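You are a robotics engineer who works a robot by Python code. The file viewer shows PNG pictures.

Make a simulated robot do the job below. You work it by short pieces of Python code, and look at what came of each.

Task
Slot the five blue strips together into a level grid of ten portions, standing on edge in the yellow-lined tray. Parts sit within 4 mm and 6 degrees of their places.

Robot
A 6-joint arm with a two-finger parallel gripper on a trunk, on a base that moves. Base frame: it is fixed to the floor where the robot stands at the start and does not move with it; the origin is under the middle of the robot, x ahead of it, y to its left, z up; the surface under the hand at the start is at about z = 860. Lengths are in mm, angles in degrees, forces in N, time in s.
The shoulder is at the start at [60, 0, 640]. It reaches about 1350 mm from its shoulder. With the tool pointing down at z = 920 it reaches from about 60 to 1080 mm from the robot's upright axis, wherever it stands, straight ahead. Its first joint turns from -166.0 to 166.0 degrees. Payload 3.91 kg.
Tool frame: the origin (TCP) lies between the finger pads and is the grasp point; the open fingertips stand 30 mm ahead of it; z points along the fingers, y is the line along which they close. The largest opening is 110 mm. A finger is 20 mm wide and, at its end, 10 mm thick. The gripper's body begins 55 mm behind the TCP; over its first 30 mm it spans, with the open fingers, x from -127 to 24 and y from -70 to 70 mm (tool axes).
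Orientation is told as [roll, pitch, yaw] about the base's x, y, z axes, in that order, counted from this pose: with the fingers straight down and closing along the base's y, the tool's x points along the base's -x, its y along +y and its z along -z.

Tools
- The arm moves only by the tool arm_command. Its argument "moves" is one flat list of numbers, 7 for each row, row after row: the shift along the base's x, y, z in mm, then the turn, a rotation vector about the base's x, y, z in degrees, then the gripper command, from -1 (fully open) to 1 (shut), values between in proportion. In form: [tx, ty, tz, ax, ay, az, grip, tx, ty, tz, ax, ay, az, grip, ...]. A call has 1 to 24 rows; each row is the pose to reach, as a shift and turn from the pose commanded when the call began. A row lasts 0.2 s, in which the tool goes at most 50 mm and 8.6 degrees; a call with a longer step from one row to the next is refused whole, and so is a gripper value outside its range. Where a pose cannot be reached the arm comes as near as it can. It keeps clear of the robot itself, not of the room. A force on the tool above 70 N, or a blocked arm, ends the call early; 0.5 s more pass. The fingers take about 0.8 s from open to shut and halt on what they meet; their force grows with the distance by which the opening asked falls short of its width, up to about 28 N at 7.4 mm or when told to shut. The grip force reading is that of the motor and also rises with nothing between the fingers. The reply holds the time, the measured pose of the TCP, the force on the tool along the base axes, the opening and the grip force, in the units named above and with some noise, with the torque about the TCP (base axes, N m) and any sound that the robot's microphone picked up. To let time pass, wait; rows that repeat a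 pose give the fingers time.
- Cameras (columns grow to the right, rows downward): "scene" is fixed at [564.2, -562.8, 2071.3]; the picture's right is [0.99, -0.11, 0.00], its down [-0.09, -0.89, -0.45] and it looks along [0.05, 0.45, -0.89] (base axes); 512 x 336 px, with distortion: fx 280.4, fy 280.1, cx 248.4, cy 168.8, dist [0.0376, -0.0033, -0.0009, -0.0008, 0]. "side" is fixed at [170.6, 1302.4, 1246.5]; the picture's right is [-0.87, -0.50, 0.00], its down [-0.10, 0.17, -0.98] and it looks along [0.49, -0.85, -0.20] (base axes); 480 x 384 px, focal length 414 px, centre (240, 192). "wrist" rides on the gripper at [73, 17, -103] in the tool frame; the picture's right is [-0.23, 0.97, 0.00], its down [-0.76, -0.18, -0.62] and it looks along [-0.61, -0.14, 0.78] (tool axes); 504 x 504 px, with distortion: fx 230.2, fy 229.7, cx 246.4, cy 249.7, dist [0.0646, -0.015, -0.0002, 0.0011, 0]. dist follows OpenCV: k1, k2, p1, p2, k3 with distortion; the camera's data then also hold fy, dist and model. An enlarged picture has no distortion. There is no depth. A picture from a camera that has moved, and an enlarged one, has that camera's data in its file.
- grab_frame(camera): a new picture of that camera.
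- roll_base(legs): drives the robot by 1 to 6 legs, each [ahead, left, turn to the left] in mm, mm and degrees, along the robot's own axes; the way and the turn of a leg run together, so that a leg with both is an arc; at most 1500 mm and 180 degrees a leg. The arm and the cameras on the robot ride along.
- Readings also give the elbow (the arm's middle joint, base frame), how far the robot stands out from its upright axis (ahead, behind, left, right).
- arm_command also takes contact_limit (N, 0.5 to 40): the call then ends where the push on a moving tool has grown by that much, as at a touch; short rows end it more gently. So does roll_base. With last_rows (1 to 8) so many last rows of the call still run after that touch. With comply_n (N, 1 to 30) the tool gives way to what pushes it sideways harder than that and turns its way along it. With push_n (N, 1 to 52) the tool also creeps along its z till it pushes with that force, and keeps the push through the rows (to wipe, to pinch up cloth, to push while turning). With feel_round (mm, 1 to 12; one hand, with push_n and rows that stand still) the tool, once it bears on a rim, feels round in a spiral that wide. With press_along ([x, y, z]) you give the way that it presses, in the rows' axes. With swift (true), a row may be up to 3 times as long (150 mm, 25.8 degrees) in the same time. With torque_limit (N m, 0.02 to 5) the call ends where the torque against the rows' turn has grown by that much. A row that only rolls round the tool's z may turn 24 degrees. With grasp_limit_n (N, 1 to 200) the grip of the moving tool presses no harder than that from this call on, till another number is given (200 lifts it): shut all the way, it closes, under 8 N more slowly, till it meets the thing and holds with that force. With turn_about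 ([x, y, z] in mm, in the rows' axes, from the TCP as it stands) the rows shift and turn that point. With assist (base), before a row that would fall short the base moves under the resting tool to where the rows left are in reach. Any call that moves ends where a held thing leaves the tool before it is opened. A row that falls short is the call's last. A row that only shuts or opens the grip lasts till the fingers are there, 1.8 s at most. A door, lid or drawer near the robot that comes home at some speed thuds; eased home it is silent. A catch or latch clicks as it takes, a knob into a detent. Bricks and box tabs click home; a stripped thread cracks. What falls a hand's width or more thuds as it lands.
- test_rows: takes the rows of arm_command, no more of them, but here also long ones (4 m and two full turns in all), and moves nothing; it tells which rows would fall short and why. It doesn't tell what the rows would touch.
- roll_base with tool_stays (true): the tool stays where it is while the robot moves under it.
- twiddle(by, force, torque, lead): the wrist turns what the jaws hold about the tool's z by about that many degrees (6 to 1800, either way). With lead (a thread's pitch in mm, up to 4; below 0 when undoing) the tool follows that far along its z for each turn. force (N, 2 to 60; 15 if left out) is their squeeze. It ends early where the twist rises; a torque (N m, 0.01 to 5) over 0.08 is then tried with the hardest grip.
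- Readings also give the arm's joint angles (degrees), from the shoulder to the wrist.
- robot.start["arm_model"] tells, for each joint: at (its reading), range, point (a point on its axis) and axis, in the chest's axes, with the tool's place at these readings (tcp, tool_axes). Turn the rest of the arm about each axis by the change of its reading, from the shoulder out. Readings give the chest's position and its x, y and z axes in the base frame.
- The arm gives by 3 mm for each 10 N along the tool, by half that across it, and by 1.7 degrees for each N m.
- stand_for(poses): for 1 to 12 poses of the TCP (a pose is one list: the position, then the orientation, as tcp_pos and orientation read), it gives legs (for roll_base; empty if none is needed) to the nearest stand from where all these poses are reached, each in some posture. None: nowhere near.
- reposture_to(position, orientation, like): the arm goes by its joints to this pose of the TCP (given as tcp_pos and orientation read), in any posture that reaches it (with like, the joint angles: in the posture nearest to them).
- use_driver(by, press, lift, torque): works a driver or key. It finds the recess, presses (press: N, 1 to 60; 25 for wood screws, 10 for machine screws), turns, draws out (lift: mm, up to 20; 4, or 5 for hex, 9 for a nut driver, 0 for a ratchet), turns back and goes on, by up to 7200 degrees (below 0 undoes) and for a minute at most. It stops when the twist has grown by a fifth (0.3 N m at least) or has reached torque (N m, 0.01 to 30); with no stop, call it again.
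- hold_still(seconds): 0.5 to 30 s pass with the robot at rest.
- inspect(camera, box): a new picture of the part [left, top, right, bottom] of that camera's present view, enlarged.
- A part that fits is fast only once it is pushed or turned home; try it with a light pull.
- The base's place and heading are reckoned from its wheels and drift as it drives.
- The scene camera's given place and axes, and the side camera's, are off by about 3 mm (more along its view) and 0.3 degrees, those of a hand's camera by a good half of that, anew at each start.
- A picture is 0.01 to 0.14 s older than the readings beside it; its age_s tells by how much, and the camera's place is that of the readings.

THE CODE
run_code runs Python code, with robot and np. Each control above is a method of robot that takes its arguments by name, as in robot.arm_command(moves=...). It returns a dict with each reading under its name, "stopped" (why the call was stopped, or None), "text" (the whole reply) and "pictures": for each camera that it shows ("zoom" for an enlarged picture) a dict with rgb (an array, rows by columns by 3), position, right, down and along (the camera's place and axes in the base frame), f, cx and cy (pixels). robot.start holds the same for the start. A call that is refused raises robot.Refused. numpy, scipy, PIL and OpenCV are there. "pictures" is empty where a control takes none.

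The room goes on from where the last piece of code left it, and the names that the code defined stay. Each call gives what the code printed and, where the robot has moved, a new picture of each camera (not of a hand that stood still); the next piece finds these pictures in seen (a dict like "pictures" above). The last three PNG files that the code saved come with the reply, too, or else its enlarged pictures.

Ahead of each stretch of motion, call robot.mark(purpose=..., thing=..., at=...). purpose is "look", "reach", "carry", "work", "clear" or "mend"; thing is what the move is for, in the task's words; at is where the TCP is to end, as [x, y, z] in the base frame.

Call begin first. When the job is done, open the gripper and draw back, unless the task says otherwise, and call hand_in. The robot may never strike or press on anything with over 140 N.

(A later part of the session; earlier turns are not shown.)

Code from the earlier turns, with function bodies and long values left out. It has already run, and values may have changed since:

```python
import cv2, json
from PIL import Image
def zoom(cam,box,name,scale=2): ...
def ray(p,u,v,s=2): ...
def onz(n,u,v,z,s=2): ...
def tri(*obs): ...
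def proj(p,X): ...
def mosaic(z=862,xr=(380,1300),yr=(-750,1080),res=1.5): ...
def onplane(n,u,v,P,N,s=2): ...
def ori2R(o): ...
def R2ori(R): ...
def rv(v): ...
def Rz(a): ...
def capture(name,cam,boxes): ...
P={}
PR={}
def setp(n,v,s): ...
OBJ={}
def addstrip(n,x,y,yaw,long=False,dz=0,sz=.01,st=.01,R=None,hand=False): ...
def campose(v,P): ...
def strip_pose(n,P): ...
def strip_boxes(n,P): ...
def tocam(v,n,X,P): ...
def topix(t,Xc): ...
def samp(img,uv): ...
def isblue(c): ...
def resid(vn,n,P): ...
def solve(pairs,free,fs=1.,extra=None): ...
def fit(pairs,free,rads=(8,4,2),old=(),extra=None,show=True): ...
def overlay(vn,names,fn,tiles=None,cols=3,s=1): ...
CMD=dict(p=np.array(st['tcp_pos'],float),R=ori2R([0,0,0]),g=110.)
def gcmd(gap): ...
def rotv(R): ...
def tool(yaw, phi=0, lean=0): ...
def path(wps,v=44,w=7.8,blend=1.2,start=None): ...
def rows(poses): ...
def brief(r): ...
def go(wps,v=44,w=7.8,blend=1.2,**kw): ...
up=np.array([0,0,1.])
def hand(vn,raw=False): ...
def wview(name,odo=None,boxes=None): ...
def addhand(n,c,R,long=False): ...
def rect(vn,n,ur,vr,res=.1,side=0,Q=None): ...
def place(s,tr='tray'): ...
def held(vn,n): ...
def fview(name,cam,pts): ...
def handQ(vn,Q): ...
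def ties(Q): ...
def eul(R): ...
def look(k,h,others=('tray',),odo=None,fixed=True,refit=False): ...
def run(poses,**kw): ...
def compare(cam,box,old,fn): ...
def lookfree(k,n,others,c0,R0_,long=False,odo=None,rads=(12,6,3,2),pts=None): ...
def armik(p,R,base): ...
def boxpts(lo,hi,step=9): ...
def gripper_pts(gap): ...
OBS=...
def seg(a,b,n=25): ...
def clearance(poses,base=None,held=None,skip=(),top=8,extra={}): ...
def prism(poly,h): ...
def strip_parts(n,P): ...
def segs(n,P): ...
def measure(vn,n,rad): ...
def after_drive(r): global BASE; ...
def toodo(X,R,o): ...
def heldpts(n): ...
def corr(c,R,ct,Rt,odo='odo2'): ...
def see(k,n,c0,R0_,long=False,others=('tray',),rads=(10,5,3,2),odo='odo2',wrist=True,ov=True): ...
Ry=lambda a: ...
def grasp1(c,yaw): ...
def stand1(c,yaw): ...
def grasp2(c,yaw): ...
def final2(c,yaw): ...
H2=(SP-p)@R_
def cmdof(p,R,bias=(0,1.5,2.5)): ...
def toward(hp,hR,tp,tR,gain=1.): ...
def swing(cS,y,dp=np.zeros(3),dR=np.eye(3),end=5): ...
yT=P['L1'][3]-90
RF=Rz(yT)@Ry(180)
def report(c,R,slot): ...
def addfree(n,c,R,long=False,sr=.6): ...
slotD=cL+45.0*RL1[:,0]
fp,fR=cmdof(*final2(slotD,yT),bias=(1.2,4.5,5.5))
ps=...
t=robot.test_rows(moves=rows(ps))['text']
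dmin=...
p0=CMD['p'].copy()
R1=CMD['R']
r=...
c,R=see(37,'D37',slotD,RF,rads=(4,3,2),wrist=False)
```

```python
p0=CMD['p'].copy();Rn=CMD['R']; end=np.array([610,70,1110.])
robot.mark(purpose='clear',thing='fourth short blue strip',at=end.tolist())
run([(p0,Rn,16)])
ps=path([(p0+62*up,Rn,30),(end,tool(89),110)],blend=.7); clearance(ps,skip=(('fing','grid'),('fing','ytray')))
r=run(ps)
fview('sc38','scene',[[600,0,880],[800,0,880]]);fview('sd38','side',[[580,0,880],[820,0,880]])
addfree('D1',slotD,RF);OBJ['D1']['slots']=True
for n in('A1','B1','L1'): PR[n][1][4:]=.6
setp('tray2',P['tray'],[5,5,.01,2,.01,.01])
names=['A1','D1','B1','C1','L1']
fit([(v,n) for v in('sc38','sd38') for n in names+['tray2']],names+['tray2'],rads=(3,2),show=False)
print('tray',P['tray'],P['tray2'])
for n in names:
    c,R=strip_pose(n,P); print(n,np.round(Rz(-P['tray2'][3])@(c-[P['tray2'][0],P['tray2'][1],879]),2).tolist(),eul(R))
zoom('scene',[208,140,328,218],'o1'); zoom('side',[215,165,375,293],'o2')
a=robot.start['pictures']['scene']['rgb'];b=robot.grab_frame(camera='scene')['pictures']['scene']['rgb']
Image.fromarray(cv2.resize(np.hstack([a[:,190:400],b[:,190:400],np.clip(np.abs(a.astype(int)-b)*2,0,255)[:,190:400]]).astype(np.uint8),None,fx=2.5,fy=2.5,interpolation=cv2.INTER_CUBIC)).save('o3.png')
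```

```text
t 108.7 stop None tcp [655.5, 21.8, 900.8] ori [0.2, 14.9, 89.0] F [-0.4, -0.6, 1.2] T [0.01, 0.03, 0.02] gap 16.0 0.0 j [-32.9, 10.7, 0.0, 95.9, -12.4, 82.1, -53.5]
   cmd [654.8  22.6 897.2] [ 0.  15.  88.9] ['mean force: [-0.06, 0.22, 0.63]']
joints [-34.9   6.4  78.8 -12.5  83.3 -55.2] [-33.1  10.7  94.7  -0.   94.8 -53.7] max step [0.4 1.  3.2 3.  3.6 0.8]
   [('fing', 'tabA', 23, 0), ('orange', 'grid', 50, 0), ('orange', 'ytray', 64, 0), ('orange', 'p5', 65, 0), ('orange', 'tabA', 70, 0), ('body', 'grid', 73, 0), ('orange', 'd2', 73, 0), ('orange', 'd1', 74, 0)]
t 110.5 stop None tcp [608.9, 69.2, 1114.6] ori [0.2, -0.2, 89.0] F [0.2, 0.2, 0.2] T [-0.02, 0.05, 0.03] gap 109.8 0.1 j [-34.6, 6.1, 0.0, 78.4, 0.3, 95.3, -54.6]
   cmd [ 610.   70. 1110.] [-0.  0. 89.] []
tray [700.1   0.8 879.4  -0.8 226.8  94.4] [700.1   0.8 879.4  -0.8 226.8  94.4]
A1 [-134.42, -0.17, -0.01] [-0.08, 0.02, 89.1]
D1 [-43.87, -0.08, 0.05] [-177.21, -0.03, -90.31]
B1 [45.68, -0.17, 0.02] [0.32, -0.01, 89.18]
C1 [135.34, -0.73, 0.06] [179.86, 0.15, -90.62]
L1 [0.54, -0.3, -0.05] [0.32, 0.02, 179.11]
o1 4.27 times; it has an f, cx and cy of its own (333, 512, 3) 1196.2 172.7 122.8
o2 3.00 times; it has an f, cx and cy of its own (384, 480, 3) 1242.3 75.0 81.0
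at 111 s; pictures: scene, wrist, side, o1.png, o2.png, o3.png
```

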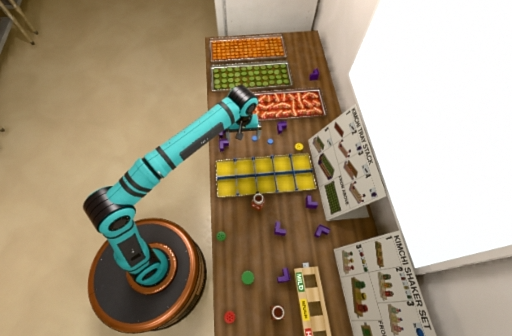

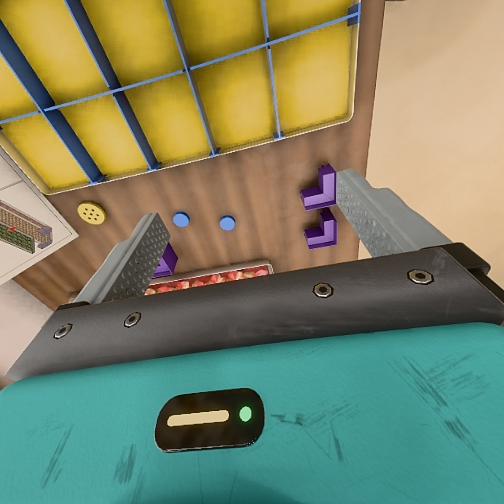

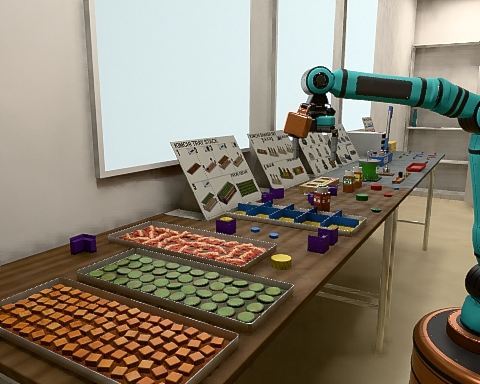

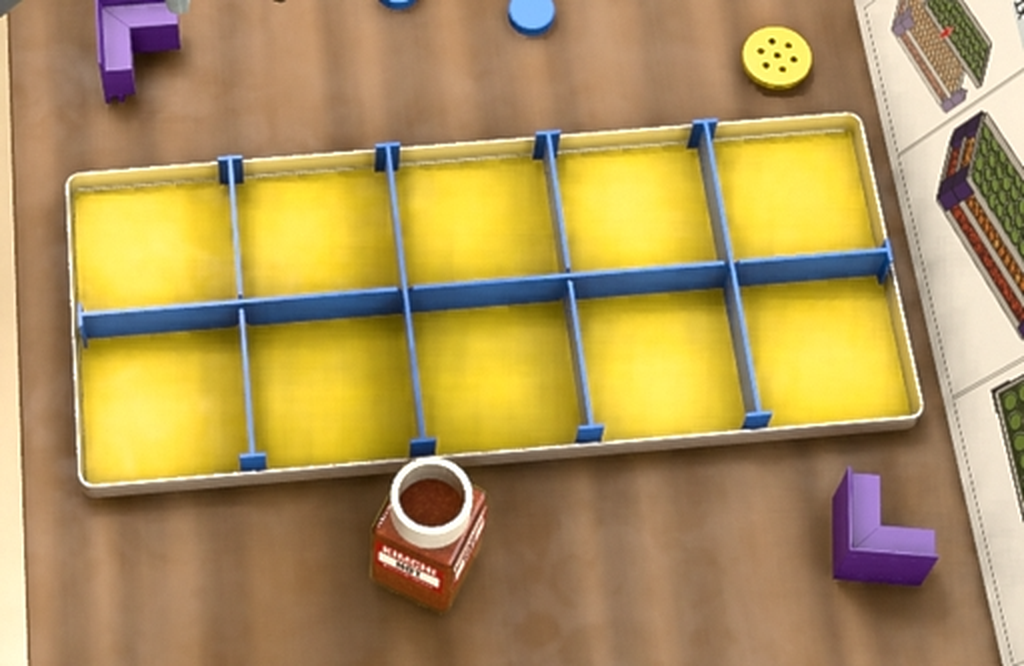

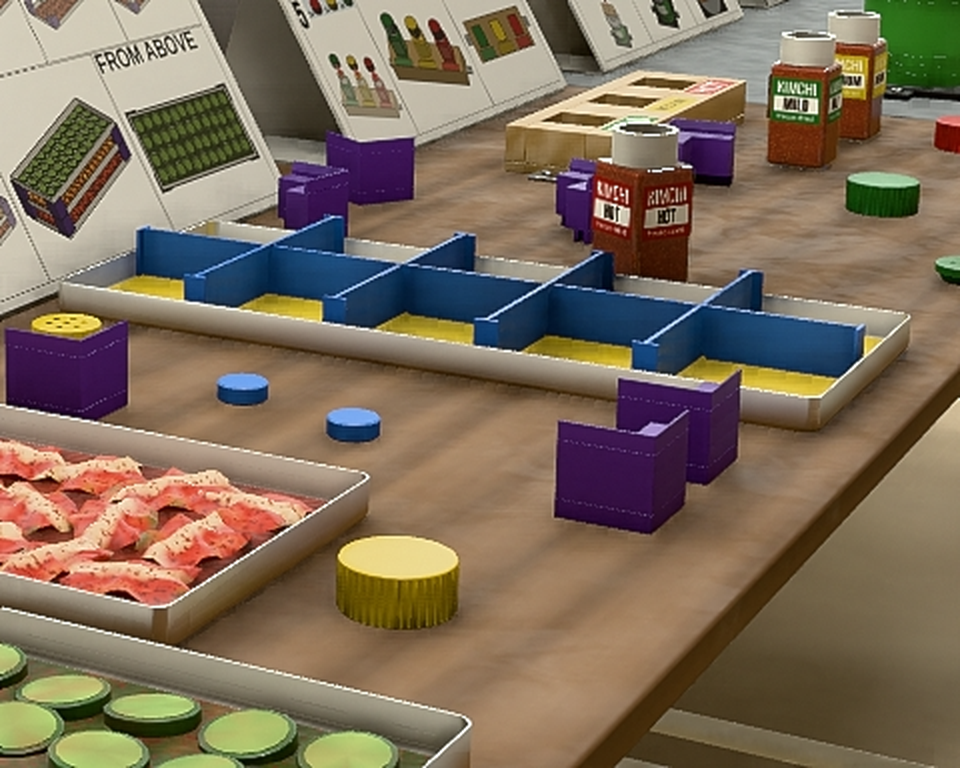

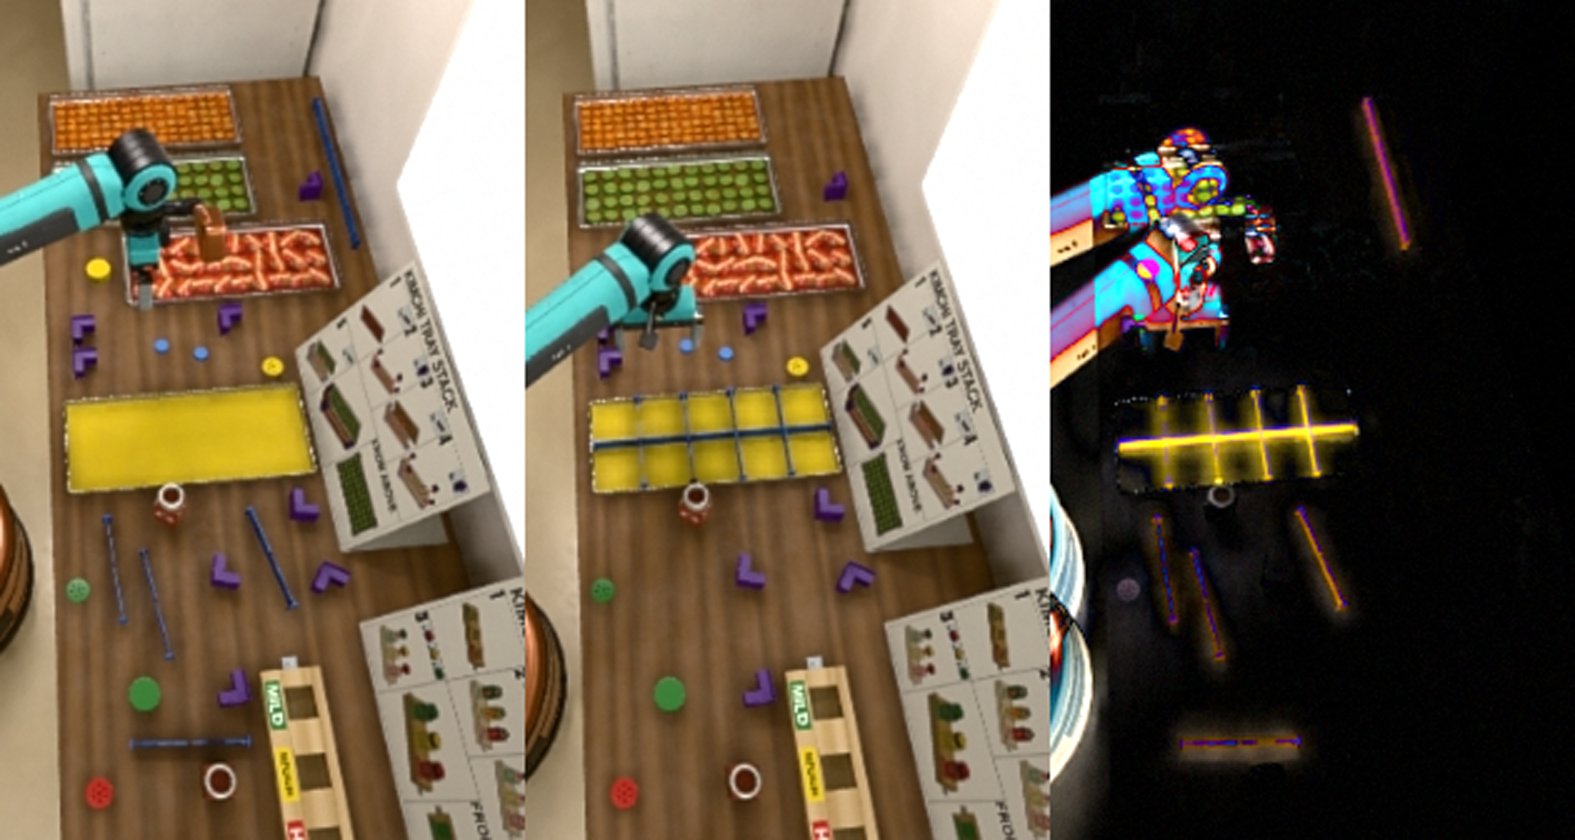

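Request:
hand_in()

```text
Handed in.
```

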